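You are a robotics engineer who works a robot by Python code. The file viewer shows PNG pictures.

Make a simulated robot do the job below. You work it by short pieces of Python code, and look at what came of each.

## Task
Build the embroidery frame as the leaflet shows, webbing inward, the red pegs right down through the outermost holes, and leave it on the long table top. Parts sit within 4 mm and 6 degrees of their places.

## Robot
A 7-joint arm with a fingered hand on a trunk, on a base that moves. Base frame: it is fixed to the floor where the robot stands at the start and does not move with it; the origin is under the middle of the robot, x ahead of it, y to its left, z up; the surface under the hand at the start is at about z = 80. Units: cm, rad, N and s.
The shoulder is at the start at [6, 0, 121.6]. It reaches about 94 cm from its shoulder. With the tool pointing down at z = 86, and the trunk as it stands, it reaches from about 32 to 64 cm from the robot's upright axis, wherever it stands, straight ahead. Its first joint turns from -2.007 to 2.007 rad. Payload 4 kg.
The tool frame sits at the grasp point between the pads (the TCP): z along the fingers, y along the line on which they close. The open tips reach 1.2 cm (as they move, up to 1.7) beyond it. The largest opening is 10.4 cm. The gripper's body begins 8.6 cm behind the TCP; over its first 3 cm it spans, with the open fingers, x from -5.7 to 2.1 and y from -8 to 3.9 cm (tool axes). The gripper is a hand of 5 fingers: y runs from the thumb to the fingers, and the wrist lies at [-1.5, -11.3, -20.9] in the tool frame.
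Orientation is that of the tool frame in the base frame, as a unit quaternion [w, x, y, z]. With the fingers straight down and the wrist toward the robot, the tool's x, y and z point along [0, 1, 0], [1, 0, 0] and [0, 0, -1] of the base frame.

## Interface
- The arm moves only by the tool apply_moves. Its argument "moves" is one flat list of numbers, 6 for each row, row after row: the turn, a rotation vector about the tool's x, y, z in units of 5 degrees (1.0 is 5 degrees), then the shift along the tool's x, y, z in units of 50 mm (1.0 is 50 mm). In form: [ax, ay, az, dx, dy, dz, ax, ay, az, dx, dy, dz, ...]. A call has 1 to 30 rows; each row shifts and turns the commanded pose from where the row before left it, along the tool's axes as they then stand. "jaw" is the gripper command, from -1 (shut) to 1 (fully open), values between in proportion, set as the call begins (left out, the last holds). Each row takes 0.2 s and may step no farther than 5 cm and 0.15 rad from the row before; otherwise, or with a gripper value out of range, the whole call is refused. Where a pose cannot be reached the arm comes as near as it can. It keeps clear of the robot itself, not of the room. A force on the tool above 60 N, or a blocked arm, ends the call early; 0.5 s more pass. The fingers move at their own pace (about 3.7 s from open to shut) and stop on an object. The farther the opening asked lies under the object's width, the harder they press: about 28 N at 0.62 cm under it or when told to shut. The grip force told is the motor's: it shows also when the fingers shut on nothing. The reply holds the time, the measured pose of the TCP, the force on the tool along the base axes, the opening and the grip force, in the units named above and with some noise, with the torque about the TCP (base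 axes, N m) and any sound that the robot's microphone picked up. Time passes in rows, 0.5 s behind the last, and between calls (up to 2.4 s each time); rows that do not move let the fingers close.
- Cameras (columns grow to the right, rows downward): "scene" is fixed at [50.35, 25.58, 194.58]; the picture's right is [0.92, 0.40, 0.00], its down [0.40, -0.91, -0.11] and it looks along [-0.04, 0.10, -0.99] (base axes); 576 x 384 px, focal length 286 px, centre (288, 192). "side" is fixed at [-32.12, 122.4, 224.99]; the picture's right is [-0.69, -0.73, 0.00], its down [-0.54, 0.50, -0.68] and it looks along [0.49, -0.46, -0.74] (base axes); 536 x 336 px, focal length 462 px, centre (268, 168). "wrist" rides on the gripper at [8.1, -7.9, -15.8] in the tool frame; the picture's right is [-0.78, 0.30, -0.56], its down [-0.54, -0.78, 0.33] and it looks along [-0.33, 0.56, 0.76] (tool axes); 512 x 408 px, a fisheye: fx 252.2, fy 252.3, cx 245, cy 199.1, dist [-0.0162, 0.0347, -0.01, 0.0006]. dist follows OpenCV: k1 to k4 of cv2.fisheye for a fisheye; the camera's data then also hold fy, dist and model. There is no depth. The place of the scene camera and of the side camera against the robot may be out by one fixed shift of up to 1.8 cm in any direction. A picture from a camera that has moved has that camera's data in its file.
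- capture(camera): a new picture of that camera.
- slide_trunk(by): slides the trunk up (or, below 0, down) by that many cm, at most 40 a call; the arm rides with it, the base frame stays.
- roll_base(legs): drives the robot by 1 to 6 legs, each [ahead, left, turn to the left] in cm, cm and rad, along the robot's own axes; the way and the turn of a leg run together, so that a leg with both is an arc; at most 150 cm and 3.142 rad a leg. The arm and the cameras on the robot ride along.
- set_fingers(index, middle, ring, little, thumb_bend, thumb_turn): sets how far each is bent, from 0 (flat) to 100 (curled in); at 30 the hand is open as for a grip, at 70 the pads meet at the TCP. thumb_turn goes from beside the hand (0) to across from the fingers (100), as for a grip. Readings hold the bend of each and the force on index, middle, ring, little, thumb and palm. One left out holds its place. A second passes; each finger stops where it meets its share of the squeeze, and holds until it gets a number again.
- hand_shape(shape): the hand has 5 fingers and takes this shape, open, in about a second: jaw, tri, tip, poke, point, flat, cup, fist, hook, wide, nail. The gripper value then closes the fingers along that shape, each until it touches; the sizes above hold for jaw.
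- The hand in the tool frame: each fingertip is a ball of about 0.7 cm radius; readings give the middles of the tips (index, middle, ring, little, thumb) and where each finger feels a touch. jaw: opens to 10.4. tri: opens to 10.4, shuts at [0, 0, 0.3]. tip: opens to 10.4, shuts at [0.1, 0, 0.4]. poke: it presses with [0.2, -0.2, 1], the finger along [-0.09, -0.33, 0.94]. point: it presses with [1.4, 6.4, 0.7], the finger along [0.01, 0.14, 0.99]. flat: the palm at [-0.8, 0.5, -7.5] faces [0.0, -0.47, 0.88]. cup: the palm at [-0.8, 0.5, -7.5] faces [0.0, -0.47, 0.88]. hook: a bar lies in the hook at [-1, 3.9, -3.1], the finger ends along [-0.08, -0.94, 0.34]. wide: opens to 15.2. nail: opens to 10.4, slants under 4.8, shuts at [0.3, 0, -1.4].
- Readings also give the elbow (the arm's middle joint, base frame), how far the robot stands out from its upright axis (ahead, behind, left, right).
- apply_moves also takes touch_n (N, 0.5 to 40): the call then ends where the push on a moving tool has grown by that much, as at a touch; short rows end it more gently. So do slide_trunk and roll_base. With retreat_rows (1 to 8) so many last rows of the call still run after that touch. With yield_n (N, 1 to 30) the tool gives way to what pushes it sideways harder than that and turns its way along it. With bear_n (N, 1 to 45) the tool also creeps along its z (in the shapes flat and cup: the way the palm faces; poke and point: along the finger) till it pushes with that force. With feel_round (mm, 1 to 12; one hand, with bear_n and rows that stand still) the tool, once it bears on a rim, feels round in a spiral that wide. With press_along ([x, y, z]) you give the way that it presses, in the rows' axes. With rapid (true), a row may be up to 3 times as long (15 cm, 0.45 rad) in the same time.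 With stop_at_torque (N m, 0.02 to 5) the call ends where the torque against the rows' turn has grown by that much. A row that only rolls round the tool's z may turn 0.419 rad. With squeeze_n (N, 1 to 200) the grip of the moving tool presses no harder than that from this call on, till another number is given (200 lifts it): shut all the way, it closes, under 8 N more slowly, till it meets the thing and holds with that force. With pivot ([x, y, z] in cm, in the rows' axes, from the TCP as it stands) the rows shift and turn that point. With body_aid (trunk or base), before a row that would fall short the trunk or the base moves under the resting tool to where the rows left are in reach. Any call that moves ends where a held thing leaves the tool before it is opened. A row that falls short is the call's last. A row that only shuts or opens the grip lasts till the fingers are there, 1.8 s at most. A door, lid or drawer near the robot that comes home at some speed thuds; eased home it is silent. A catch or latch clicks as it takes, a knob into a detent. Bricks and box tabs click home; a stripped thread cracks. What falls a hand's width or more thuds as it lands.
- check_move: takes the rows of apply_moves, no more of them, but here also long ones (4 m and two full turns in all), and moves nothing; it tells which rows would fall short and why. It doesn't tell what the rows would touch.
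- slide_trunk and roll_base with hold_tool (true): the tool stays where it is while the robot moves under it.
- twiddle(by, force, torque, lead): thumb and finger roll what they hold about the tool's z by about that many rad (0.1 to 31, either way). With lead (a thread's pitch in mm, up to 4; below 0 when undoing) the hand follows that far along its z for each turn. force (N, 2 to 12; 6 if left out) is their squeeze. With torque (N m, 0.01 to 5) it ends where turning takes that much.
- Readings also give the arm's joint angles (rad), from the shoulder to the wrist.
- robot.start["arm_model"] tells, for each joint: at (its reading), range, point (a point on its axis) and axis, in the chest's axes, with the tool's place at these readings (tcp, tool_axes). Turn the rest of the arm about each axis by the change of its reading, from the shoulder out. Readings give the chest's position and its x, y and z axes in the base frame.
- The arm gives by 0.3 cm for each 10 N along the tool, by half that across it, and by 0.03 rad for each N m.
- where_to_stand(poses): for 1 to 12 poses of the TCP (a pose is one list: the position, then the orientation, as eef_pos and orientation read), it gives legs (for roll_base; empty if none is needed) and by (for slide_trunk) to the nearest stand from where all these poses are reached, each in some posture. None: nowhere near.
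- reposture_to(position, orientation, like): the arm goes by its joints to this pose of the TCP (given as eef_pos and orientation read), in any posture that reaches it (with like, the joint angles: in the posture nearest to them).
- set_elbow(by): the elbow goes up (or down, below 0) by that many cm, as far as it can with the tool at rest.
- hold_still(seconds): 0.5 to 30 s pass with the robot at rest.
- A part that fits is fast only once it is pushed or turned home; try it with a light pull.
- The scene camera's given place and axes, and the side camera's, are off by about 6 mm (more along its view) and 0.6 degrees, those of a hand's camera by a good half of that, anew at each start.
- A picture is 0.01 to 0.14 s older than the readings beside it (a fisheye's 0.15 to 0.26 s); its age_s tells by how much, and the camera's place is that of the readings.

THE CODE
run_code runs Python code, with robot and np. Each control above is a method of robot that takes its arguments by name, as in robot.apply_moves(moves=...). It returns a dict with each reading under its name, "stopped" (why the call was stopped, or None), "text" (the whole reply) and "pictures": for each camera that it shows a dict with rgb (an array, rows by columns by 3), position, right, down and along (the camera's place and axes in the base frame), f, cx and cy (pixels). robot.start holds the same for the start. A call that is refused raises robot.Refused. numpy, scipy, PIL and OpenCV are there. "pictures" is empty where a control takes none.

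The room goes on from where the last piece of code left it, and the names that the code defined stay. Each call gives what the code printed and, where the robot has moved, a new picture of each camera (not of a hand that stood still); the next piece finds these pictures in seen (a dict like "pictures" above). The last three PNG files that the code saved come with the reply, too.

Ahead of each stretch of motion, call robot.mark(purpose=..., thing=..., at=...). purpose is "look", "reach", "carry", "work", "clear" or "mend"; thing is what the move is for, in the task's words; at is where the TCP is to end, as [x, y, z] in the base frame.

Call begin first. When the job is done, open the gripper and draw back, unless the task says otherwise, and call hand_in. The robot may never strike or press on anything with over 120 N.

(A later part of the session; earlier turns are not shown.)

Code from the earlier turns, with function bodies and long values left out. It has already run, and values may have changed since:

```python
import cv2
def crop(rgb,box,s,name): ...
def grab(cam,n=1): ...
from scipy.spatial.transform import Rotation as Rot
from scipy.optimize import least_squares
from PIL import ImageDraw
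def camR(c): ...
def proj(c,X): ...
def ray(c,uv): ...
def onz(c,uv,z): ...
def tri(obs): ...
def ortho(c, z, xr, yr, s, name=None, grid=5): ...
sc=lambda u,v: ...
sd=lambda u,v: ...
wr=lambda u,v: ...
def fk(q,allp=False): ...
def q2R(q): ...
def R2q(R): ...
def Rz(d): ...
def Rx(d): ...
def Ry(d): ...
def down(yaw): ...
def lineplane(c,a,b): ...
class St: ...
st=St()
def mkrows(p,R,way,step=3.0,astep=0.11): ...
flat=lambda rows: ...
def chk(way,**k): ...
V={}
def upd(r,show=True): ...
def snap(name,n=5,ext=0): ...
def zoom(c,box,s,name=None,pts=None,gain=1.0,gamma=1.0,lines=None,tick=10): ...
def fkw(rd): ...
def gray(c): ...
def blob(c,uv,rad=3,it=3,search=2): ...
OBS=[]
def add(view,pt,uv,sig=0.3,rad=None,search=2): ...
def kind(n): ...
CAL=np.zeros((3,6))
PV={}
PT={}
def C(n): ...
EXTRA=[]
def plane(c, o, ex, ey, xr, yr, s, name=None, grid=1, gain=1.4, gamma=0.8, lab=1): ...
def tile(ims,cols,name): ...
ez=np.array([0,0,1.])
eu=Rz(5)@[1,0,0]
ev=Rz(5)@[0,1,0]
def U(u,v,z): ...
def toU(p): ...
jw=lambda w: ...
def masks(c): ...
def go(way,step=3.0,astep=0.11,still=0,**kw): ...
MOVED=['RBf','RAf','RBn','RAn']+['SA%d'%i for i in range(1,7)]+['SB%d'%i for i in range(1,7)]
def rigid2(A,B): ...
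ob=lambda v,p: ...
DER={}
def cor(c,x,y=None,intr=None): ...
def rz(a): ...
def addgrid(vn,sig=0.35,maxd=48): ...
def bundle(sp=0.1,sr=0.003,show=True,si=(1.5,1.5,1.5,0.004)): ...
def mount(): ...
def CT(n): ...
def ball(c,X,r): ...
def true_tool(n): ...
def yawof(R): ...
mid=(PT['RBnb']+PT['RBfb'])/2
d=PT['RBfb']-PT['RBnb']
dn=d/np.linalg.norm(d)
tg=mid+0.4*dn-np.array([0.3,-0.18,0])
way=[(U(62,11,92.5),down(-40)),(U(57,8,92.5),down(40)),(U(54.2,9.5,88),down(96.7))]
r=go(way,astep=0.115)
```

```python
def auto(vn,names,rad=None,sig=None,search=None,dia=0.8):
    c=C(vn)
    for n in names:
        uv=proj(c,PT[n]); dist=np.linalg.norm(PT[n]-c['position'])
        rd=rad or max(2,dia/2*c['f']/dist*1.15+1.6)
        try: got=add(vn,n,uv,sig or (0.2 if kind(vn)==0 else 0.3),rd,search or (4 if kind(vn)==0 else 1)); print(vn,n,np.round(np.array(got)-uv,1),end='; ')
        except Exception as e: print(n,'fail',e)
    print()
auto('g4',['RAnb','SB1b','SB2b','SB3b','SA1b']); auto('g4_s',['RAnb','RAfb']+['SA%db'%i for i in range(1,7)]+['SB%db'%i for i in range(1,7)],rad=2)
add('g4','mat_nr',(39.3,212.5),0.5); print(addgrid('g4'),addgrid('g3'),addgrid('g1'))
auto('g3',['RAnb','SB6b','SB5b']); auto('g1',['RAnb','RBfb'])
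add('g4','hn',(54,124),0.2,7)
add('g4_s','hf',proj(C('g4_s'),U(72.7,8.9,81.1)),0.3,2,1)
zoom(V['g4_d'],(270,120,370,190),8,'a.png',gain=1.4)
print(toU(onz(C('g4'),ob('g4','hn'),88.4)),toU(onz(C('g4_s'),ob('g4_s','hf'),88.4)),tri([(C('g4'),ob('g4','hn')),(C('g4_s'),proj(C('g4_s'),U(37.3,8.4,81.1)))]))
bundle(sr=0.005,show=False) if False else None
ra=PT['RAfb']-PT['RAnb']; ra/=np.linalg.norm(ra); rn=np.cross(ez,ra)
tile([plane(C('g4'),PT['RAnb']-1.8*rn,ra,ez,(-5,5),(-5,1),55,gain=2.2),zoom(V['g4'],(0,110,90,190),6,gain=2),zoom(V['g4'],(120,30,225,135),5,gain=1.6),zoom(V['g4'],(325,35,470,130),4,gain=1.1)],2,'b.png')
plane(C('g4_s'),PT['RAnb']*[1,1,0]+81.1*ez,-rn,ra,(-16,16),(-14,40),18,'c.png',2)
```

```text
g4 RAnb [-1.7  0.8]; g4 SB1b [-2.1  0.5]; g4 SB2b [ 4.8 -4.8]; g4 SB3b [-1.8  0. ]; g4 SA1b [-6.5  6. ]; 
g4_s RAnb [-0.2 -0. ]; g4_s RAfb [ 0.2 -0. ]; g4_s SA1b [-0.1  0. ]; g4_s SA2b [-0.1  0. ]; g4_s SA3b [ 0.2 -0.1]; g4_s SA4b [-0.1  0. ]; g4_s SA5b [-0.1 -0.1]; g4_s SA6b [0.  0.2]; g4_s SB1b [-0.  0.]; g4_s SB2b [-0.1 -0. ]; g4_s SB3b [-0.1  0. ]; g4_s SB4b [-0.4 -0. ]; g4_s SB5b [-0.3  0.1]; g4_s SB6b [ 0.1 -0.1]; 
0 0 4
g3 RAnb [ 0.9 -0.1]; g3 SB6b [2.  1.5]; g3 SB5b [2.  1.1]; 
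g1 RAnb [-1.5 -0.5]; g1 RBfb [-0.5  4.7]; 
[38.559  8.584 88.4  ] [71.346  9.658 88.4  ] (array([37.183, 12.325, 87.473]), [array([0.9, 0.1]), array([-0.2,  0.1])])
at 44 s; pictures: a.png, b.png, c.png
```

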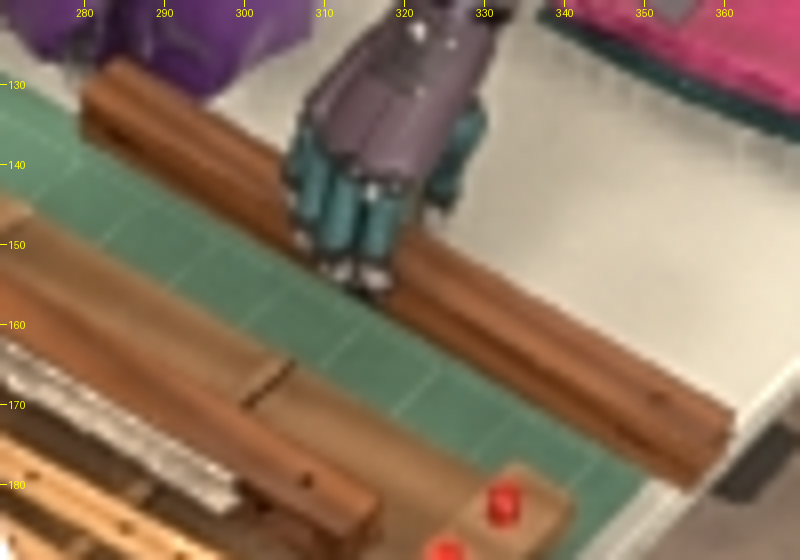

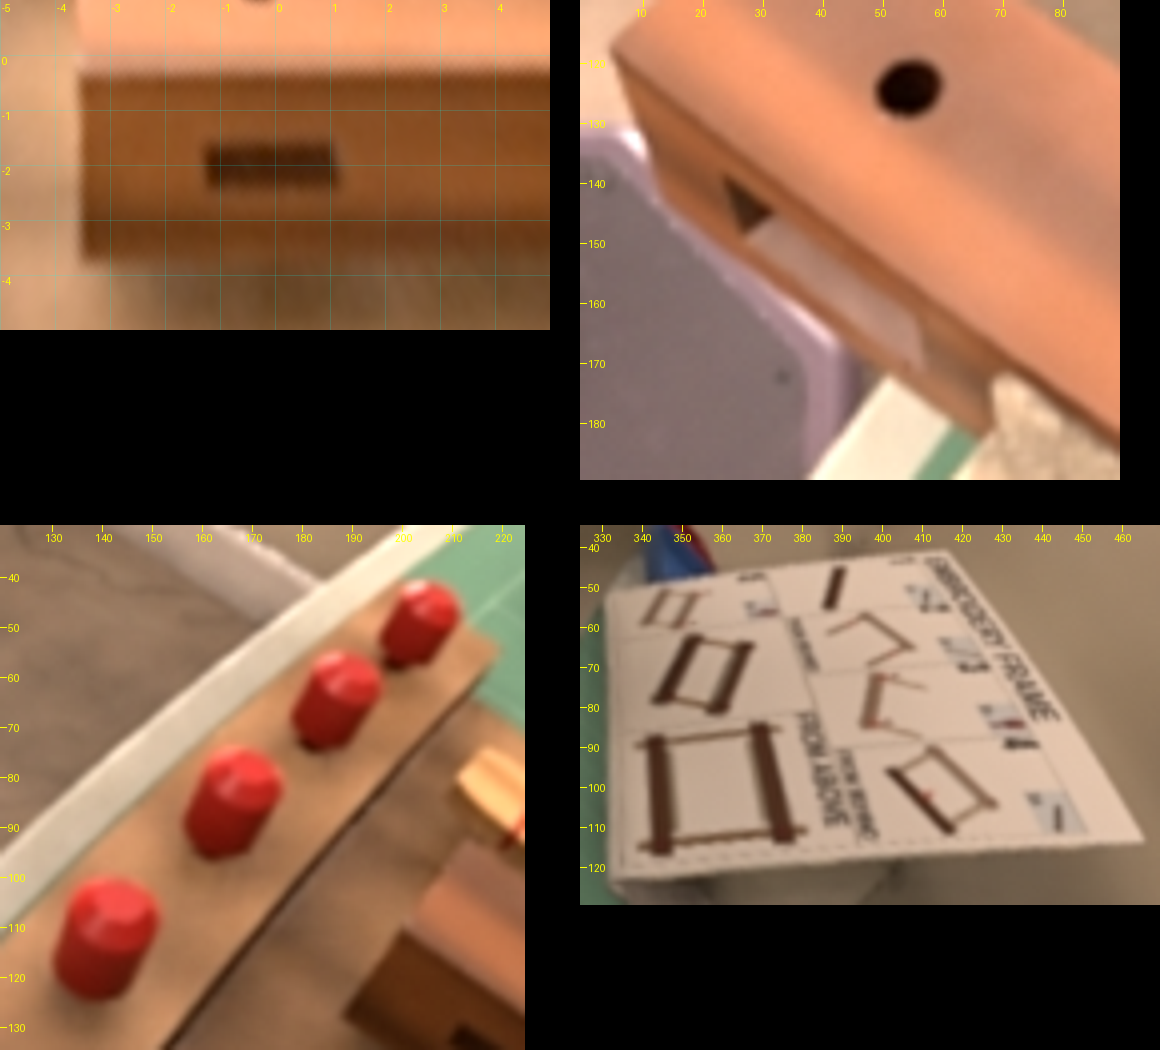

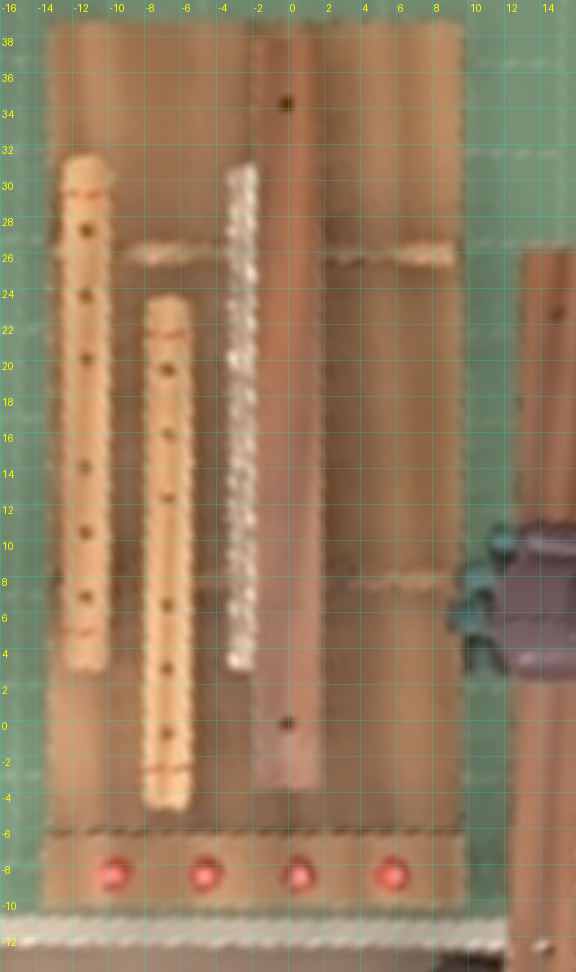

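```python
def drop(v,p): OBS[:]=[o for o in OBS if not(o[0]==v and o[1]==p)]
add('g4','SB2b',(257,112),0.2,3.5,1); add('g4','SA1b',(282.5,113),0.2,3,1)
add('g4_d','hn',(351.7,169.2),0.3,2,1); add('g4_d','hf',(287,132.3),0.4,2,1); add('g4_s','hn',proj(C('g4_s'),U(37.3,8.4,81.1)),0.7)
EXTRA.append(lambda D:(np.linalg.norm(D['hn']-D['hf'])-np.linalg.norm(D['RBn']-D['RBf']))/0.02)
EXTRA.append(lambda D:np.array([np.linalg.norm(D['SA1']-D['SA6'])-20,np.linalg.norm(D['SB1']-D['SB6'])-20])/0.1)
bundle(sr=0.005,show=['hn','hf'])
def frameA():
    global O_,ea,eb,YA
    O_=PT['RAnb']*[1,1,0]; ea=PT['RAfb']-PT['RAnb']; ea[2]=0; ea/=np.linalg.norm(ea); eb=np.cross(ez,ea); YA=np.degrees(np.arctan2(ea[1],ea[0]))
frameA()
def A(a,b,z): return O_+a*ea+b*eb+z*ez
def toA(p): return np.array([(p-O_)@ea,(p-O_)@eb,p[2]])
print(YA,toA(PT['hn']),toA(PT['hf']),toA(st.cp),np.linalg.norm(PT['RAf']-PT['RAn']))
for n in MOVED: print(n,toA(PT[n+'b']))
```

```text
cost 57.260268035393295 n 318
[[ 0.321 -0.144  0.452  0.001 -0.004 -0.002]
 [ 0.149  0.851  0.969  0.003  0.006 -0.004]
 [-0.863 -0.049  0.426  0.003 -0.001 -0.004]] [0.087 0.093 0.127 0.004 0.004 0.003] intr [ 0.992  0.543 -0.86  -0.002] [0.78  0.96  0.968 0.002]
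g1 base shift [ 0.066 -0.016  0.203] rot [-0.098 -0.004 -0.129]
g3 base shift [ 0.054 -0.005 -0.006] rot [-0.056 -0.136 -0.079]
g4 base shift [-0.035  0.047  0.007] rot [ 0.153  0.191 -0.529]
w0 base shift [-0.005 -0.032  0.008] rot [-0.     0.009 -0.239]
w1 base shift [-0.029  0.    -0.012] rot [-0.119 -0.037 -0.149]
w2 base shift [-0.026 -0.042  0.047] rot [0.22  0.148 0.436]
w4 base shift [ 0.075 -0.027 -0.145] rot [-0.422  0.204  0.108]
w5 base shift [0.006 0.011 0.012] rot [ 0.061 -0.021  0.01 ]
w6 base shift [-0.117  0.107 -0.149] rot [-0.054  0.105  1.076]
hf [70.212 15.969 88.692] [0.1  0.14 0.29]
hn [37.401 12.249 88.178] [0.11 0.11 0.14]
7.325897660509543 [-11.703 -13.556  88.178] [ 21.314 -14.049  88.692] [  4.18  -13.643  88.   ] 32.99010530113072
RBf [33.355 -7.232 85.291]
RAf [32.99  -0.    85.311]
RBn [ 0.331 -7.218 85.303]
RAn [ 0.     0.    85.301]
SA1 [ 6.808 11.088 82.69 ]
SA2 [10.332 11.113 82.69 ]
SA3 [13.864 11.098 82.69 ]
SA4 [19.824 11.025 82.69 ]
SA5 [23.337 11.012 82.689]
SA6 [26.833 11.018 82.691]
SB1 [-0.647  6.602 83.341]
SB2 [ 2.873  6.589 83.097]
SB3 [ 6.364  6.566 82.831]
SB4 [12.315  6.579 82.389]
SB5 [15.816  6.577 82.144]
SB6 [19.314  6.587 81.91 ]
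at 44 s; pictures: none, as the robot has not moved
```

```python
def rotw(axis,deg): return Rot.from_rotvec(np.radians(deg)*np.array(axis)/np.linalg.norm(axis)).as_matrix()
Rp=rotw(eb,0.6)@down(97.55)
robot.mark(purpose='carry',thing='first roller of the embroidery frame',at=list(A(4.1,-11.45,83.05)))
r=go([(A(4.1,-12.2,85),Rp,1.5),(A(4.1,-11.45,83.6),None,0.6)])
r=go([(A(4.1,-11.45,82.8),None,0.12)],touch_n=3.5)
snap('p1',3,4)
```

```text
t 45.9 stop: None | pos [53.08 16.16 83.42] err [ 0.273 -0.192 -0.18 ] rot err deg [-0.281 -0.389  0.133]
  F [-0.3, -0.9, -2.5] T [0.01, 0.05, 0.03] w 2.92 grip 21.3 [11.5, 6.3, 3.2, 0.0, 20.9, 0.1] q [0.422, 1.41, 0.815, 1.426, -0.328, 0.635, -1.571]
   touch : [[0.55, 1.68, 0.34], [-1.15, 1.66, 0.46], [-2.69, 1.7, 0.1], None, [-0.05, -2.12, 0.31]]
   joints allow a turn about the tool's z of : [6.283, -2.094]
  cmd U [54.031 11.688 83.6  ] meas U [54.286 11.472 83.42 ]
t 47.7 stop: stopped in row 7: the force on the tool changed by as much as was asked; the commanded pose now lies on the row's line, as far along as the tool got | pos [53.03 16.09 83.01] err [ 0.223 -0.262 -0.098] rot err deg [-0.281 -0.389  0.019]
  F [0.5, -1.1, -2.8] T [0.01, 0.0, 0.03] w 2.92 grip 21.7 [11.7, 6.1, 3.1, 0.1, 21.1, 0.1] q [0.422, 1.419, 0.813, 1.421, -0.33, 0.634, -1.574]
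   touch : [[0.65, 1.73, 0.35], [-1.08, 1.69, 0.38], [-2.83, 1.68, 0.17], None, [-0.08, -2.08, 0.27]]
   joints allow a turn about the tool's z of : [6.283, -2.094]
   stopped in row 7 : the force on the tool changed by as much as was asked; the commanded pose now lies on the row's line, as far along as the tool got
  cmd U [54.031 11.688 83.108] meas U [54.231 11.407 83.01 ]
at 48 s; pictures: scene, wrist, side
```

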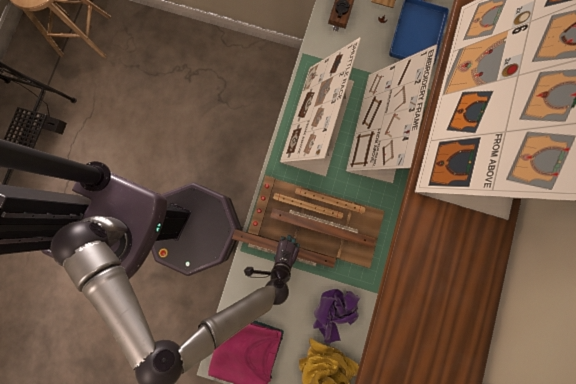

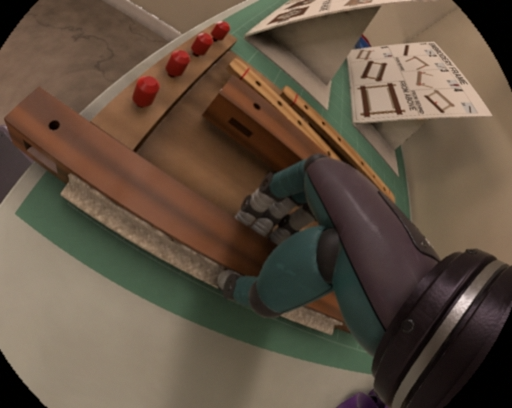

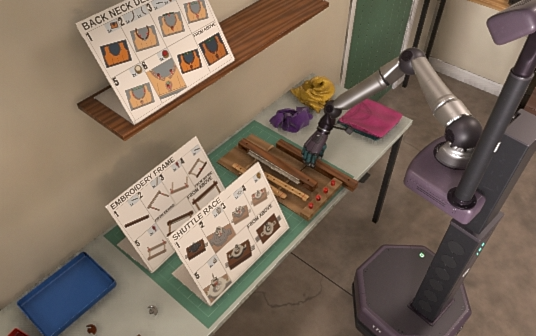

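```python
def fitview(vn,known,sp=0.12,sr=0.006):
    L=[o for o in OBS if o[0]==vn and (o[1] in known or o[1][0]=='g')]
    X=np.array([DER[o[1]](PT) if o[1] in DER else PT[o[1]] for o in L]); uv=np.array([o[2] for o in L]); sg=np.array([o[3] for o in L])[:,None]
    f=lambda y:np.concatenate([y/np.array([sp]*3+[sr]*3),((proj(cor(V[vn],CAL[0],y),X)-uv)/sg).ravel()])
    s=least_squares(f,np.zeros(6),loss='soft_l1',f_scale=2,x_scale=[sp]*3+[sr]*3); PV[vn]=s.x
    print(vn,'fit',camR(V[vn])@s.x[:3],camR(V[vn])@np.degrees(s.x[3:]),'res',dict(zip([o[1] for o in L],np.linalg.norm(proj(C(vn),X)-uv,axis=1).round(1).tolist())))
PV['p1']=PV['g4'].copy(); auto('p1',['RAnb','SB1b','SB2b','SB3b'],search=1); add('p1','mat_nr',(14.5,213),0.7); fitview('p1',PT)
hn=onz(C('p1'),blob(V['p1'],(54,124),7),83.5); hf=onz(C('p1_s'),blob(V['p1_s'],proj(C('p1_s'),A(21.4,-11.9,83.5)),2,search=1),83.5)
print(toA(hn),toA(hf))
plane(C('p1_s'),A(0,0,83.5),ea,eb,(-18,28),(-18,2),24,'a.png',2)
```

```text
p1 RAnb [2.5 1. ]; p1 SB1b [2.4 1. ]; p1 SB2b [1.9 1.3]; p1 SB3b [2.  1.3]; 
p1 fit [-0.097  0.01  -0.078] [ 0.154  0.136 -0.016] res {'RAnb': 0.1, 'SB1b': 0.1, 'SB2b': 0.3, 'SB3b': 0.1, 'mat_nr': 0.3}
[-11.76  -11.916  83.5  ] [ 21.337 -11.615  83.5  ]
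at 48 s; pictures: a.png
```

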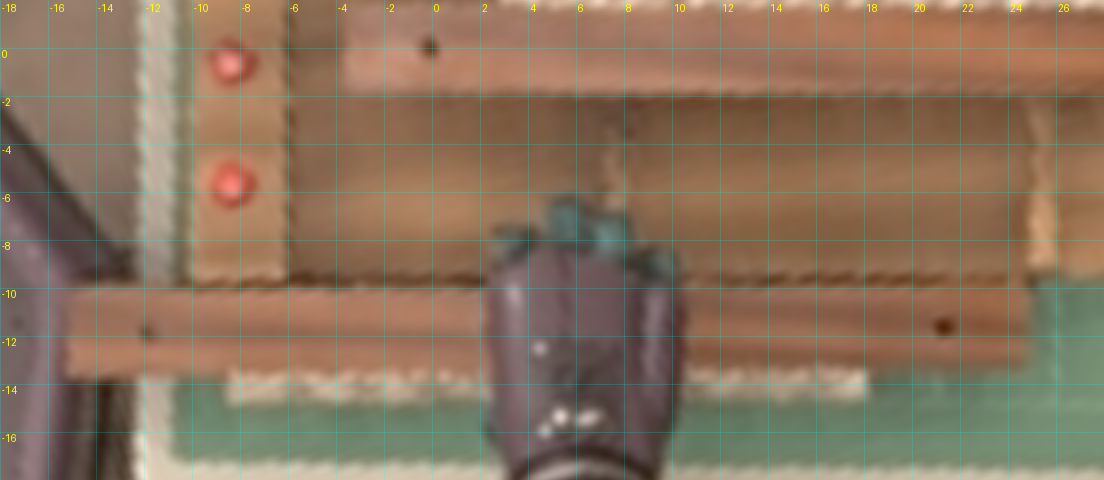

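```python
r=go([(st.cp+0.5*eb-0.13*ez,rotw(ez,-0.3)@st.cR,0.2)])
print(blob(grab('wrist',2),(54,124),7))
robot.mark(purpose='clear',thing='first roller of the embroidery frame',at=list(st.cp+6*ez))
r=go([],still=3,jaw=jw(5.0))
robot.mark(purpose='reach',thing='first slat of the embroidery frame',at=list(A(16.6,11.05,82.6)))
way=[(st.cp+3*ez,None,1.5),(A(7,-6,89),None),(A(16.4,11.2,88),down(97.5))]
chk(way+[(A(16.4,11.2,82.6),None),(A(15,9,89),None),(A(0,-15,90),down(50)),(A(-11.75,-29,85),down(7.3)),(A(-11.75,-29,82),None),(A(-11.75,-21,82),None)])
r=go(way)
snap('sa0',6,6)
```

```text
t 48.5 stop: None | pos [52.85 16.45 83.14] err [ 0.107 -0.398  0.162] rot err deg [-0.276 -0.503  0.09 ]
  F [1.1, -3.1, 1.2] T [-0.05, 0.05, -0.05] w 2.93 grip 22.0 [11.3, 5.5, 2.5, 0.0, 23.8, 0.0] q [0.415, 1.417, 0.812, 1.426, -0.33, 0.621, -1.566]
   touch : [[0.54, 1.75, 0.4], [-1.15, 1.66, 0.41], [-2.8, 1.73, 0.08], None, [0.05, -2.19, 0.35]]
   joints allow a turn about the tool's z of : [6.283, -2.094]
  cmd U [54.011 12.187 82.978] meas U [54.083 11.781 83.14 ]
(54.36, 123.94)
t 50.3 stop: None | pos [52.86 16.48 83.02] err [ 0.117 -0.368  0.042] rot err deg [-0.284 -0.388  0.09 ]
  F [-0.1, 0.4, 0.5] T [0.02, -0.01, 0.01] w 5.02 grip 0.0 [0.0, 0.1, 0.0, 0.0, 0.0, 0.1] q [0.414, 1.419, 0.812, 1.424, -0.33, 0.625, -1.567]
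   mean force : [0.07, -0.49, -0.35]
   joints allow a turn about the tool's z of : [6.283, -2.094]
  cmd U [54.011 12.187 82.978] meas U [54.095 11.81  83.02 ]
17 every row is in reach
fingertips at the last pose, as now bent (base frame): [[41.5, 5.7, 81.5], [41.8, 4.1, 81.5], [42.1, 2.4, 81.8], [42.4, 0.9, 83.1], [35.2, 4.3, 81.6]]
t 53.2 stop: None | pos [62.19 40.31 87.84] err [ 0.072 -0.076 -0.16 ] rot err deg [-0.343 -0.022  0.067]
  F [1.2, 0.5, 0.3] T [0.0, -0.01, 0.0] w 5.02 grip 0.0 [0.1, 0.0, 0.1, 0.1, 0.1, 0.1] q [-0.232, 1.559, 0.843, 0.604, -0.255, 0.927, -1.34]
   joints allow a turn about the tool's z of : [2.618, -0.175]
  cmd U [65.402 34.818 88.   ] meas U [65.467 34.736 87.84 ]
at 53 s; pictures: scene, wrist, side
```

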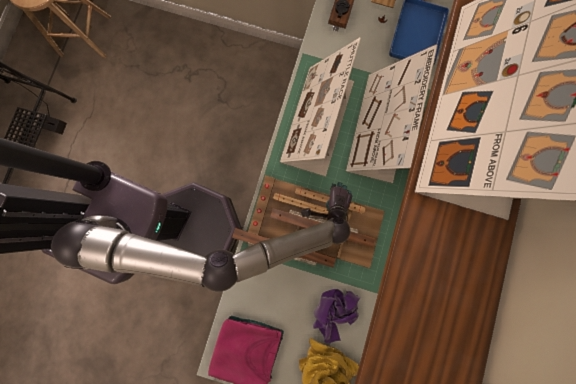

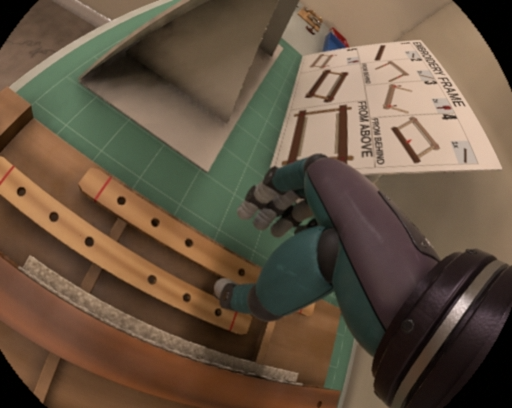

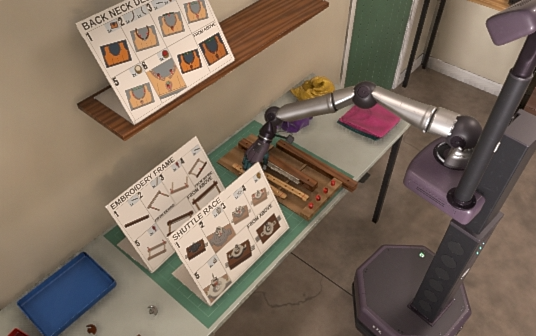

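```python
for n,a in [('SA1',(122,200)),('SA2',(155,222)),('SA3',(189,243)),('SA4',(241,272)),('SB1',(21,191)),('SB2',(54,216)),('SB3',(89,241)),('SB4',(152,279)),('SB5',(187,297)),('SB6',(218,312))]: add('sa0',n+'b',a,0.2,6.5,1)
print(addgrid('sa0')); auto('sa0_s',['RAfb','SA1b','SB1b','SB2b'],rad=2)
bundle(sr=0.005,show=False); frameA()
def terr(n):
    p,R=true_tool(n); e=p-V[n]['cp']; rv=np.degrees(Rot.from_matrix(R@V[n]['cR'].T).as_rotvec()); M=np.array([ea,eb,ez])
    print(n,'true',toA(p),'true-cmd',M@e,'rot',M@rv); return e,Rot.from_rotvec(np.radians(rv)).as_matrix()
e,ER=terr('sa0')
for n in MOVED[4:]: print(n,toA(PT[n+'b']))
tile([plane(C('sa0'),PT['SA1b']-1.2*eb,ea,ez,(-6,4),(-3,2),70,gain=2),plane(C('sa0'),PT['SA1b'],ea,eb,(-6,4),(-3,2),70,gain=1.5)],1,'a.png')
```

```text
2
sa0_s RAfb [ 0.2 -0. ]; sa0_s SA1b [-0.   0.1]; sa0_s SB1b [-0.  0.]; sa0_s SB2b [-0.1 -0. ]; 
cost 64.01175409709508 n 360
[[ 0.262 -0.205  0.416  0.001 -0.003  0.   ]
 [ 0.169  0.752  0.885  0.002  0.007 -0.002]
 [-1.049 -0.105  0.239  0.003 -0.001 -0.003]] [0.076 0.08  0.107 0.004 0.003 0.003] intr [ 0.997  0.468 -1.111 -0.002] [0.722 0.932 0.926 0.001]
g1 base shift [0.064 0.005 0.21 ] rot [-0.076  0.012 -0.114]
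g3 base shift [0.057 0.004 0.002] rot [-0.022 -0.107 -0.079]
g4 base shift [0.001 0.079 0.027] rot [ 0.156  0.099 -0.52 ]
p1 base shift [-0.034  0.052 -0.052] rot [0.13  0.06  0.022]
sa0 base shift [-0.068 -0.109 -0.022] rot [-0.068  0.211 -0.072]
w0 base shift [-0.011 -0.04   0.012] rot [-0.013  0.02  -0.235]
w1 base shift [-0.012  0.028  0.002] rot [-0.119 -0.088 -0.139]
w2 base shift [-0.014 -0.062  0.057] rot [0.206 0.162 0.432]
w4 base shift [ 0.098 -0.043 -0.152] rot [-0.444  0.202  0.107]
w5 base shift [0.013 0.003 0.008] rot [ 0.031 -0.031 -0.026]
w6 base shift [-0.109  0.133 -0.138] rot [-0.046  0.132  1.084]
sa0 true [16.324 10.891 87.813] true-cmd [-0.003 -0.269 -0.187] rot [-0.32   0.226 -0.153]
SA1 [ 6.835 11.086 82.699]
SA2 [10.349 11.079 82.701]
SA3 [13.866 11.084 82.699]
SA4 [19.862 11.047 82.697]
SA5 [23.373 11.02  82.698]
SA6 [26.871 11.027 82.7  ]
SB1 [-0.645  6.591 83.354]
SB2 [ 2.866  6.588 83.093]
SB3 [ 6.37   6.585 82.845]
SB4 [12.345  6.592 82.402]
SB5 [15.848  6.583 82.162]
SB6 [19.345  6.586 81.926]
at 53 s; pictures: a.png
```

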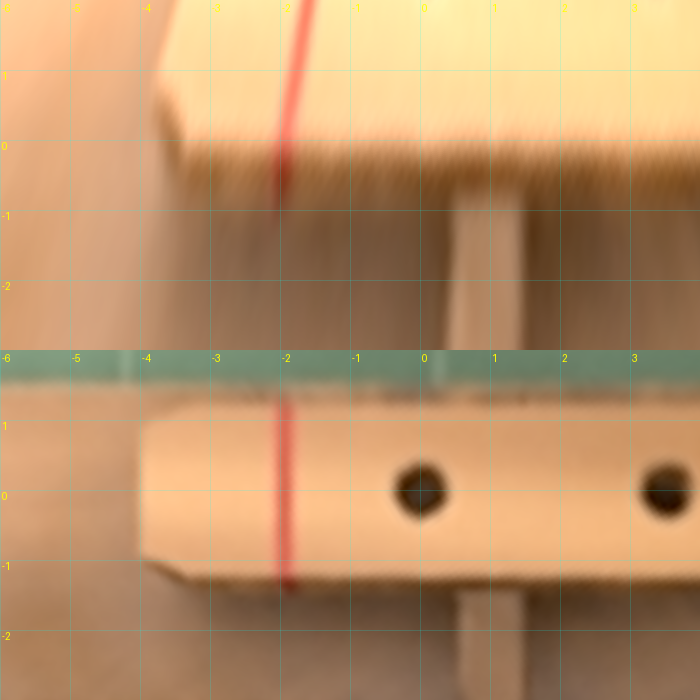

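```python
Rg=ER.T@down(YA+90-0.2)
tg=A(16.55,11.2,82.63)-e
robot.mark(purpose='reach',thing='first slat of the embroidery frame',at=list(tg))
r=go([(tg+1.5*ez,Rg,0.9)],jaw=jw(3.3))
print(r['fingertips'])
def look(n,names,prev=None,k=4,ext=0,search=4):
    snap(n,k,ext)
    if prev: PV[n]=PV[prev].copy()
    auto(n,names,search=search); fitview(n,names); return terr(n)
e,ER=look('sa1',['SA1b','SA2b','SA3b','SB1b','SB2b','SB3b','SB4b','SB5b'],'sa0')
print([toA(true_tool('sa1')[0]+true_tool('sa1')[1]@t) for t in V['sa1']['tips']])
```

```text
t 55.4 stop: None | pos [62.45 40.5  84.32] err [ 0.147 -0.22   0.003] rot err deg [-0.424 -0.395 -0.269]
  F [0.5, 0.6, 0.3] T [0.0, 0.02, 0.01] w 3.36 grip 0.0 [0.0, 0.0, 0.1, 0.0, 0.0, 0.1] q [-0.269, 1.644, 0.843, 0.51, -0.25, 0.918, -1.382]
   joints allow a turn about the tool's z of : [2.443, -0.175]
  cmd U [65.615 35.135 84.317] meas U [65.742 34.903 84.32 ]
[[0.62, 2.29, 0.37], [-1.08, 2.43, 0.37], [-2.77, 2.36, 0.05], [-4.29, 2.56, -1.25], [0.0, -2.38, 0.31]]
sa1 SA1b [-4.   0.8]; sa1 SA2b [-3.4  1.1]; sa1 SA3b [-2.9  1.4]; sa1 SB1b [-1.9  0.4]; sa1 SB2b [-5.4  1.2]; sa1 SB3b [-4.9  1.5]; sa1 SB4b [-3.3  2.1]; sa1 SB5b [-2.5  2.3]; 
sa1 fit [ 0.12   0.091 -0.193] [ 0.255  0.305 -0.07 ] res {'SA1b': 0.1, 'SA2b': 0.0, 'SA3b': 0.1, 'SB1b': 3.0, 'SB2b': 0.5, 'SB3b': 0.3, 'SB4b': 0.2, 'SB5b': 0.2}
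sa1 true [16.802 11.45  84.209] true-cmd [ 0.249 -0.019 -0.107] rot [-0.148 -0.056 -0.344]
[array([16.2  , 13.746, 83.843]), array([17.901, 13.874, 83.852]), array([19.589, 13.791, 84.18 ]), array([21.103, 13.977, 85.488]), array([16.788,  9.071, 83.892])]
at 55 s; pictures: scene, wrist, side
```

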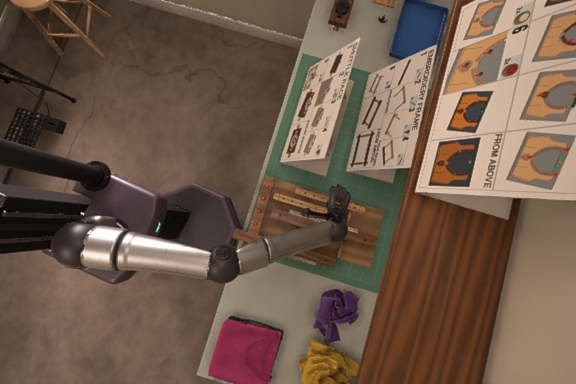

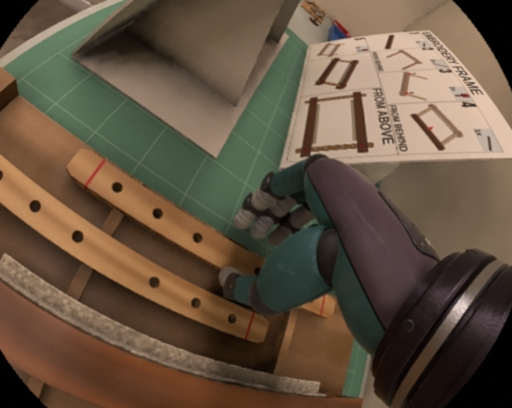

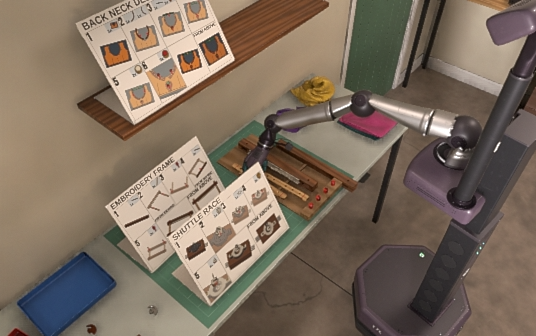

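```python
drop('sa1','SB1b')
r=go([(st.cp-0.27*eb-0.15*ea-0.6*ez,None,0.4),(st.cp-0.27*eb-0.15*ea-1.58*ez,None,0.4)])
e,ER=look('sa2',['SA1b','SA2b','SA3b','SB2b','SB3b','SB4b','SB5b'],'sa1')
print([toA(true_tool('sa2')[0]+true_tool('sa2')[1]@t) for t in V['sa2']['tips']])
```

```text
t 56.7 stop: None | pos [62.35 40.37 82.75] err [ 0.162 -0.064  0.013] rot err deg [-0.424 -0.395 -0.269]
  F [0.1, -0.9, -0.1] T [0.02, -0.01, 0.01] w 3.4 grip 0.1 [0.0, 0.0, 0.0, 0.1, 0.1, 0.1] q [-0.274, 1.676, 0.845, 0.483, -0.246, 0.915, -1.403]
   joints allow a turn about the tool's z of : [2.443, 0.0]
  cmd U [65.476 34.86  82.737] meas U [65.631 34.782 82.75 ]
sa2 SA1b [0.4 2. ]; sa2 SA2b [0.1 1.6]; sa2 SA3b [-0.3  1.4]; sa2 SB2b [1.1 2.2]; sa2 SB3b [1.  1.7]; sa2 SB4b [0.6 1. ]; sa2 SB5b [0.1 0.5]; 
sa2 fit [-0.036  0.061 -0.052] [ 0.415  0.118 -0.226] res {'SA1b': 0.0, 'SA2b': 0.0, 'SA3b': 0.2, 'SB2b': 0.0, 'SB3b': 0.1, 'SB4b': 0.2, 'SB5b': 0.1}
sa2 true [16.609 11.137 82.796] true-cmd [ 0.206 -0.062  0.059] rot [-0.149 -0.108 -0.473]
[array([16.012, 13.434, 82.429]), array([17.713, 13.558, 82.439]), array([19.4  , 13.472, 82.769]), array([20.914, 13.654, 84.078]), array([16.589,  8.758, 82.479])]
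at 57 s; pictures: scene, wrist, side
```

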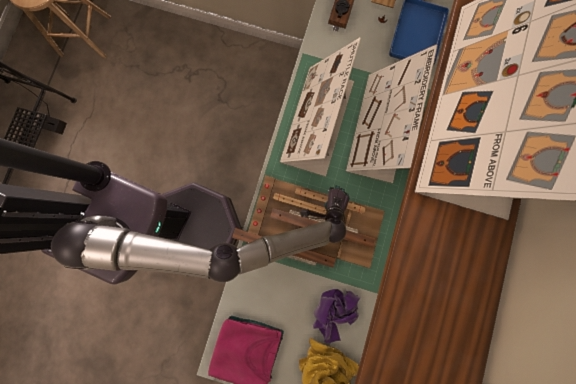

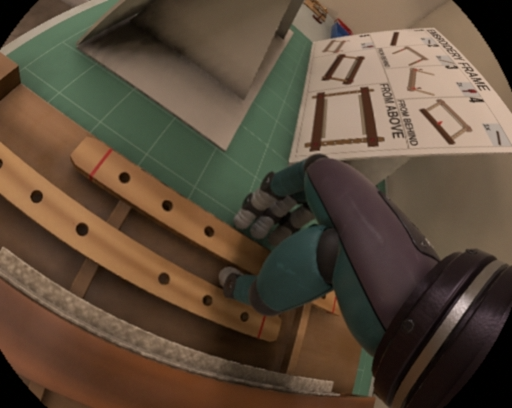

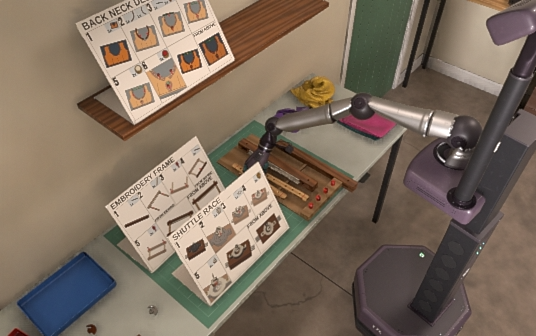

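```python
r=go([(st.cp-0.18*ez,None)],still=6,jaw=-1,squeeze_n=12)
snap('sa3',4)
SLX=np.array([10,6.5,3,-3,-6.5,-10])
def inhand(n,guess,rad=7.5):
    ct=CT(n); uv=[blob(V[n],g,rad,search=6) for g in guess]
    return uv,[onz(ct,p,-0.07) for p in uv]
print(inhand('sa3',[(124,177),(167,206),(209,231)]))
```

```text
t 58.3 stop: None | pos [62.36 40.32 82.49] err [ 0.172 -0.114 -0.067] rot err deg [-0.424 -0.395 -0.155]
  F [0.7, 0.3, 0.8] T [-0.01, -0.01, 0.02] w 1.83 grip 12.2 [6.4, 3.2, 2.4, 0.0, 12.1, 0.1] q [-0.274, 1.681, 0.845, 0.482, -0.246, 0.911, -1.405]
   mean force : [-0.14, -0.05, 0.35]
   touch : [[0.6, 1.04, 0.4], [-1.02, 1.01, 0.39], [-2.74, 0.89, 0.1], None, [0.16, -1.34, 0.29]]
   joints allow a turn about the tool's z of : [2.443, 0.0]
  cmd U [65.476 34.86  82.557] meas U [65.637 34.732 82.49 ]
([(129.05, 167.54), (170.08, 198.59), (210.6, 227.52)], [array([ 9.859,  0.614, -0.07 ]), array([ 6.293,  0.374, -0.07 ]), array([ 2.766,  0.15 , -0.07 ])])
at 58 s; pictures: scene, wrist, side
```

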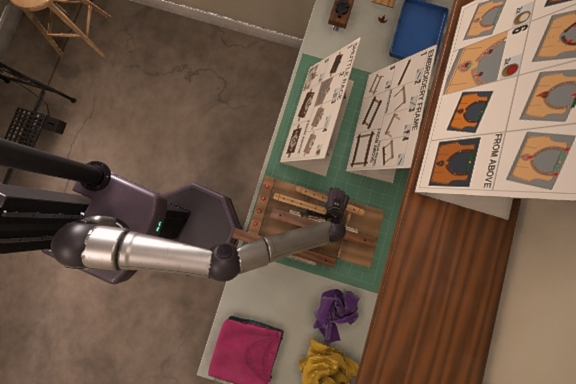

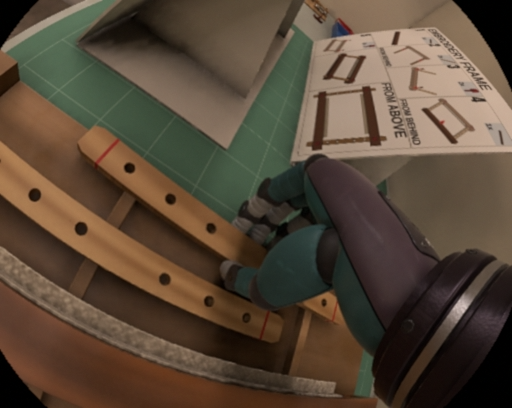

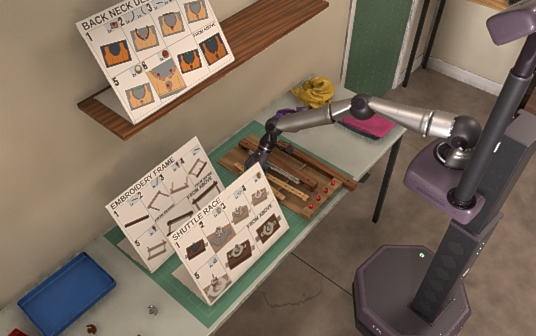

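```python
robot.mark(purpose='carry',thing='first slat of the embroidery frame',at=list(A(-11.75,-28.5,82.2)))
way=[(st.cp+1.2*ez,None,0.6),(A(15,9,88.5),None,2.2),(A(0,-14,89.5),down(50),3.5),(A(-11.0,-28,86),down(YA+3.7),3.0),(A(-11.75,-28.6,82.6),None,1.3)]
r=go(way)
snap('i1',6,6)
zoom(V['i1'],(0,0,512,408),2,'a.png',gain=1.5,tick=50)
```

```text
t 63.9 stop: None | pos [39.44 -2.76 82.43] err [ 0.198 -0.182 -0.17 ] rot err deg [-0.058 -0.25   0.139]
  F [0.3, 0.9, 0.2] T [0.02, -0.01, -0.02] w 1.77 grip 12.2 [6.0, 3.7, 2.1, 0.0, 12.0, 0.0] q [0.798, 1.206, 0.447, 2.272, -0.124, -0.733, -0.805]
   touch : [[0.64, 1.1, 0.38], [-1.13, 0.98, 0.37], [-2.71, 0.93, -0.05], None, [-0.03, -1.41, 0.25]]
   joints allow a turn about the tool's z of : [5.585, -4.014]
  cmd U [38.868 -5.988 82.6  ] meas U [39.049 -6.187 82.43 ]
at 64 s; pictures: scene, wrist, side, a.png
```

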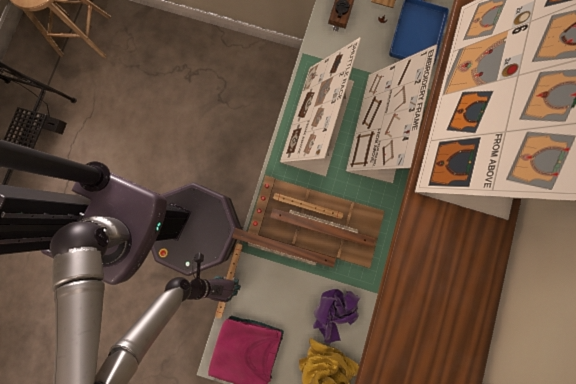

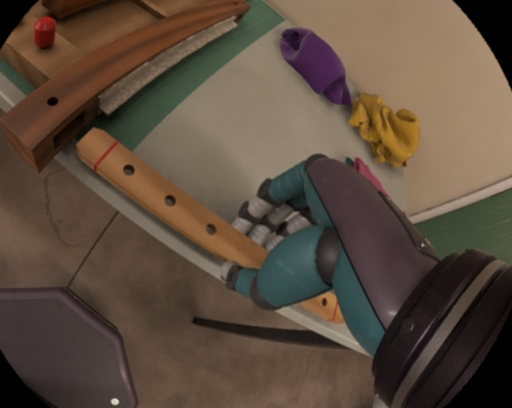

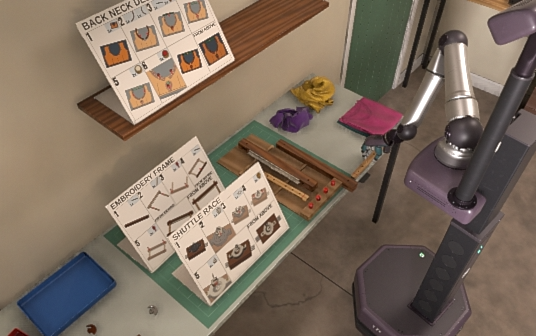

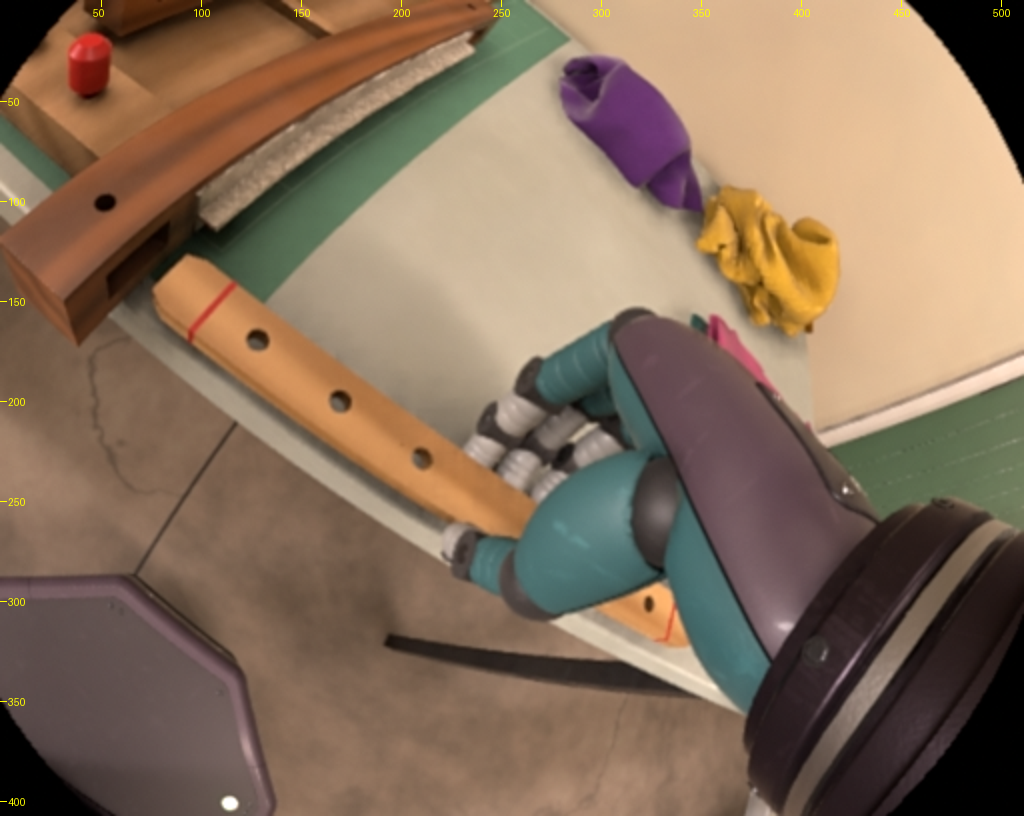

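```python
from scipy.ndimage import map_coordinates
HM=np.zeros((408,512),np.uint8)
cv2.fillPoly(HM,[np.array([(226,222),(236,198),(254,183),(262,170),(303,151),(335,151),(400,198),(445,250),(512,243),(512,408),(383,408),(368,357),(348,335),(331,295),(300,307),(275,314),(255,307),(226,294),(216,270),(222,256),(255,261),(262,248),(245,240)])],1)
HM|=(V['w1']['f32'].max(2)<9).astype(np.uint8)&(np.hypot(*(np.mgrid[:408,:512]-np.array([199,245])[:,None,None]))>262)
HM=cv2.dilate(HM,np.ones((5,5),np.uint8))
def seg(a,b,ds=0.3,w=1):
    a=np.array(a,float);b=np.array(b,float); n=max(2,int(np.linalg.norm(b-a)/ds)); t=(np.arange(n)+0.5)/n
    return np.c_[a+t[:,None]*(b-a),np.tile((b-a)/np.linalg.norm(b-a),(n,1)),np.full(n,w)]
def circ(c,r=0.4,n=20,w=1):
    t=np.arange(n)*2*np.pi/n
    return np.c_[c[0]+r*np.cos(t),c[1]+r*np.sin(t),np.full(n,c[2]),-np.sin(t),np.cos(t),np.zeros(n),np.full(n,w)]
def slat_model(side=-1,holes=SLX):
    P=[(-13.2,1.2),(13.2,1.2),(14,0.9),(14,-0.9),(13.2,-1.2),(-13.2,-1.2)]
    L=[seg((-13.1,1.2,0),(13.1,1.2,0)),seg((-13.1,-1.2,0),(13.1,-1.2,0),w=0.5)]
    L+=[circ((x,0,0)) for x in holes]
    return np.vstack(L)
RW=1.8;RH=3.4
def roller_model(cam_local):
    # x along, y toward the webbing, z up, origin top centre
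    L=[seg((-20,s*RW,0),(20,s*RW,0),0.5,w=(1 if s*cam_local[1]<0 else 0.4)) for s in(1,-1)]+[seg((s*20,-RW,0),(s*20,RW,0)) for s in(1,-1)]+[circ((s*16.5,0,0),w=2) for s in(1,-1)]
    sy=np.sign(cam_local[1])
    if abs(cam_local[1])>5:
        for s in(1,-1): L+=[seg((s*20,sy*RW,0),(s*20,sy*RW,-RH)),seg((s*20,sy*RW,-RH),(s*15,sy*RW,-RH),w=0.5)]
    return np.vstack(L)
def find_edges(c,X,T,rng,mask):
    uv=proj(c,X); tv=proj(c,X+0.02*T)-uv; tv/=np.linalg.norm(tv,axis=1)[:,None]; nv=np.c_[-tv[:,1],tv[:,0]]
    H,W=c['rgb'].shape[:2]; ok=(uv[:,0]>2)&(uv[:,0]<W-3)&(uv[:,1]>2)&(uv[:,1]<H-3)
    if mask is not None: ok&=mask[np.clip(uv[:,1],0,H-1).astype(int),np.clip(uv[:,0],0,W-1).astype(int)]==0
    s=np.arange(-rng-1,rng+1.001,0.125); P=uv[:,None]+s[None,:,None]*nv[:,None]
    pr=np.stack([map_coordinates(c['f32'][...,k],[P[...,1],P[...,0]],order=3,mode='nearest') for k in range(3)],-1)
    g=np.linalg.norm(pr[:,16:]-pr[:,:-16],axis=2); ss=s[8:-8]; k=np.argmax(g*np.exp(-0.5*(ss/(1.2*rng))**2),axis=1)
    for it in range(8):
        i=np.arange(len(k)); k=np.where(g[i,np.minimum(k+1,len(ss)-1)]>g[i,k],k+1,np.where(g[i,np.maximum(k-1,0)]>g[i,k],k-1,k))
    gm=g[np.arange(len(k)),k]; ok&=(k>0)&(k<len(ss)-1)&(gm>6)
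    return uv+ss[k][:,None]*nv,nv,ok*np.minimum(gm/20,1)
def fit_model(cams,M,p,R,sig,rngs=(5,3,1.5),masks=None,prior=None):
    p0,R0=prior or (p.copy(),R.copy()); x=np.r_[R0.T@(p-p0),Rot.from_matrix(R0.T@R).as_rotvec()]; sig=np.array(sig,float)
    pose=lambda x:(p0+R0@x[:3],R0@Rot.from_rotvec(x[3:]).as_matrix())
    for rng in rngs:
        p,R=pose(x); E=[]
        for i,c in enumerate(cams):
            fish=c.get('model')=='fisheye'
            E.append(find_edges(c,p+M[:,:3]@R.T,M[:,3:6]@R.T,rng if fish else min(rng,1.5),masks[i] if masks else (HM if fish else None)))
        def f(x):
            p,R=pose(x); X=p+M[:,:3]@R.T
            return np.concatenate([x/sig]+[((proj(c,X)-e)*n).sum(1)*w*M[:,6]/0.5 for c,(e,n,w) in zip(cams,E)])
        s=least_squares(f,x,loss='cauchy' if rng<4 else 'soft_l1',f_scale=1.0,x_scale=[1,1,1,.05,.05,.05]); x=s.x
    sd_=np.sqrt(np.diag(np.linalg.pinv(s.jac.T@s.jac))); rr=s.fun[6:]; rr=rr[rr!=0]
    p,R=pose(x); return p,R,dict(n=len(rr),med=round(float(np.median(abs(rr))*0.5),2),sd=np.r_[sd_[:3],np.degrees(sd_[3:])].round(2))
def RA_(): return np.array([ea,eb,ez]).T
def desc(p,R): return 'p %s ypr %s'%(toA(p),Rot.from_matrix(RA_().T@R).as_euler('ZYX',degrees=True))
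def dots(c,items,box,s,name=None,gain=1.6):
    im=zoom(c,box,s,None,gain=gain,tick=20); d=ImageDraw.Draw(im)
    for M,p,R in items:
        for u,v in proj(c,p+M[:,:3]@R.T):
            x,y=(u-box[0]+.5)*s,(v-box[1]+.5)*s; d.ellipse([x-1,y-1,x+1,y+1],fill='cyan')
    if name: im.save(name)
    return im
# roller from the fixed cameras
r1n=onz(C('i1_s'),blob(V['i1_s'],proj(C('i1_s'),A(-11.8,-11.6,83.5)),2,search=1),83.5); r1f=onz(C('i1_s'),blob(V['i1_s'],proj(C('i1_s'),A(21.2,-11.4,83.5)),2,search=1),83.5)
print(toA(r1n),toA(r1f),toA(onz(C('i1'),blob(V['i1'],(52,101),7),83.5)))
c=C('i1'); pr=(r1n+r1f)/2; Rr=RA_()@Rz(180)
pr0=pr+(onz(c,blob(V['i1'],(52,101),7),83.5)-r1n)
Mr=roller_model(Rr.T@(c['position']-pr))
pr1,Rr1,inf=fit_model([c],Mr,pr0,Rr,[.5,.5,.3,.01,.01,.02]); print('roller',desc(pr1,Rr1),inf)
tp,tR=true_tool('i1'); Ms=slat_model()
ps,Rs,inf=fit_model([c],Ms,tp+tR@[-0.2,-0.1,-0.07],tR@Rz(3.5)@Rx(180),[.5,.5,.3,.05,.05,.05]); print('slat',desc(ps,Rs),inf,'in tool',tR.T@(ps-tp))
dots(c,[(Mr,pr1,Rr1),(Ms,ps,Rs)],(0,0,350,330),3,'a.png')
plane(c,pr1+Rr1@[16.5,RW,0],-Rr1[:,0],Rr1[:,2],(-5,5),(-4.5,1),80,'b.png',0.5,gain=3.5)
```

```text
[-11.8   -11.318  83.5  ] [ 21.318 -11.418  83.5  ] [-11.717 -11.443  83.5  ]
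roller p [  4.693 -11.479  83.595] ypr [-179.722   -0.268   -0.233] {'n': 219, 'med': 0.15, 'sd': array([0.02, 0.02, 0.03, 0.33, 0.09, 0.06])}
slat p [-11.646 -29.032  82.84 ] ypr [90.862 -0.521 -1.664] {'n': 145, 'med': 0.09, 'sd': array([0.01, 0.02, 0.03, 0.79, 0.18, 0.11])} in tool [-0.211 -0.208 -0.222]
at 64 s; pictures: a.png, b.png
```

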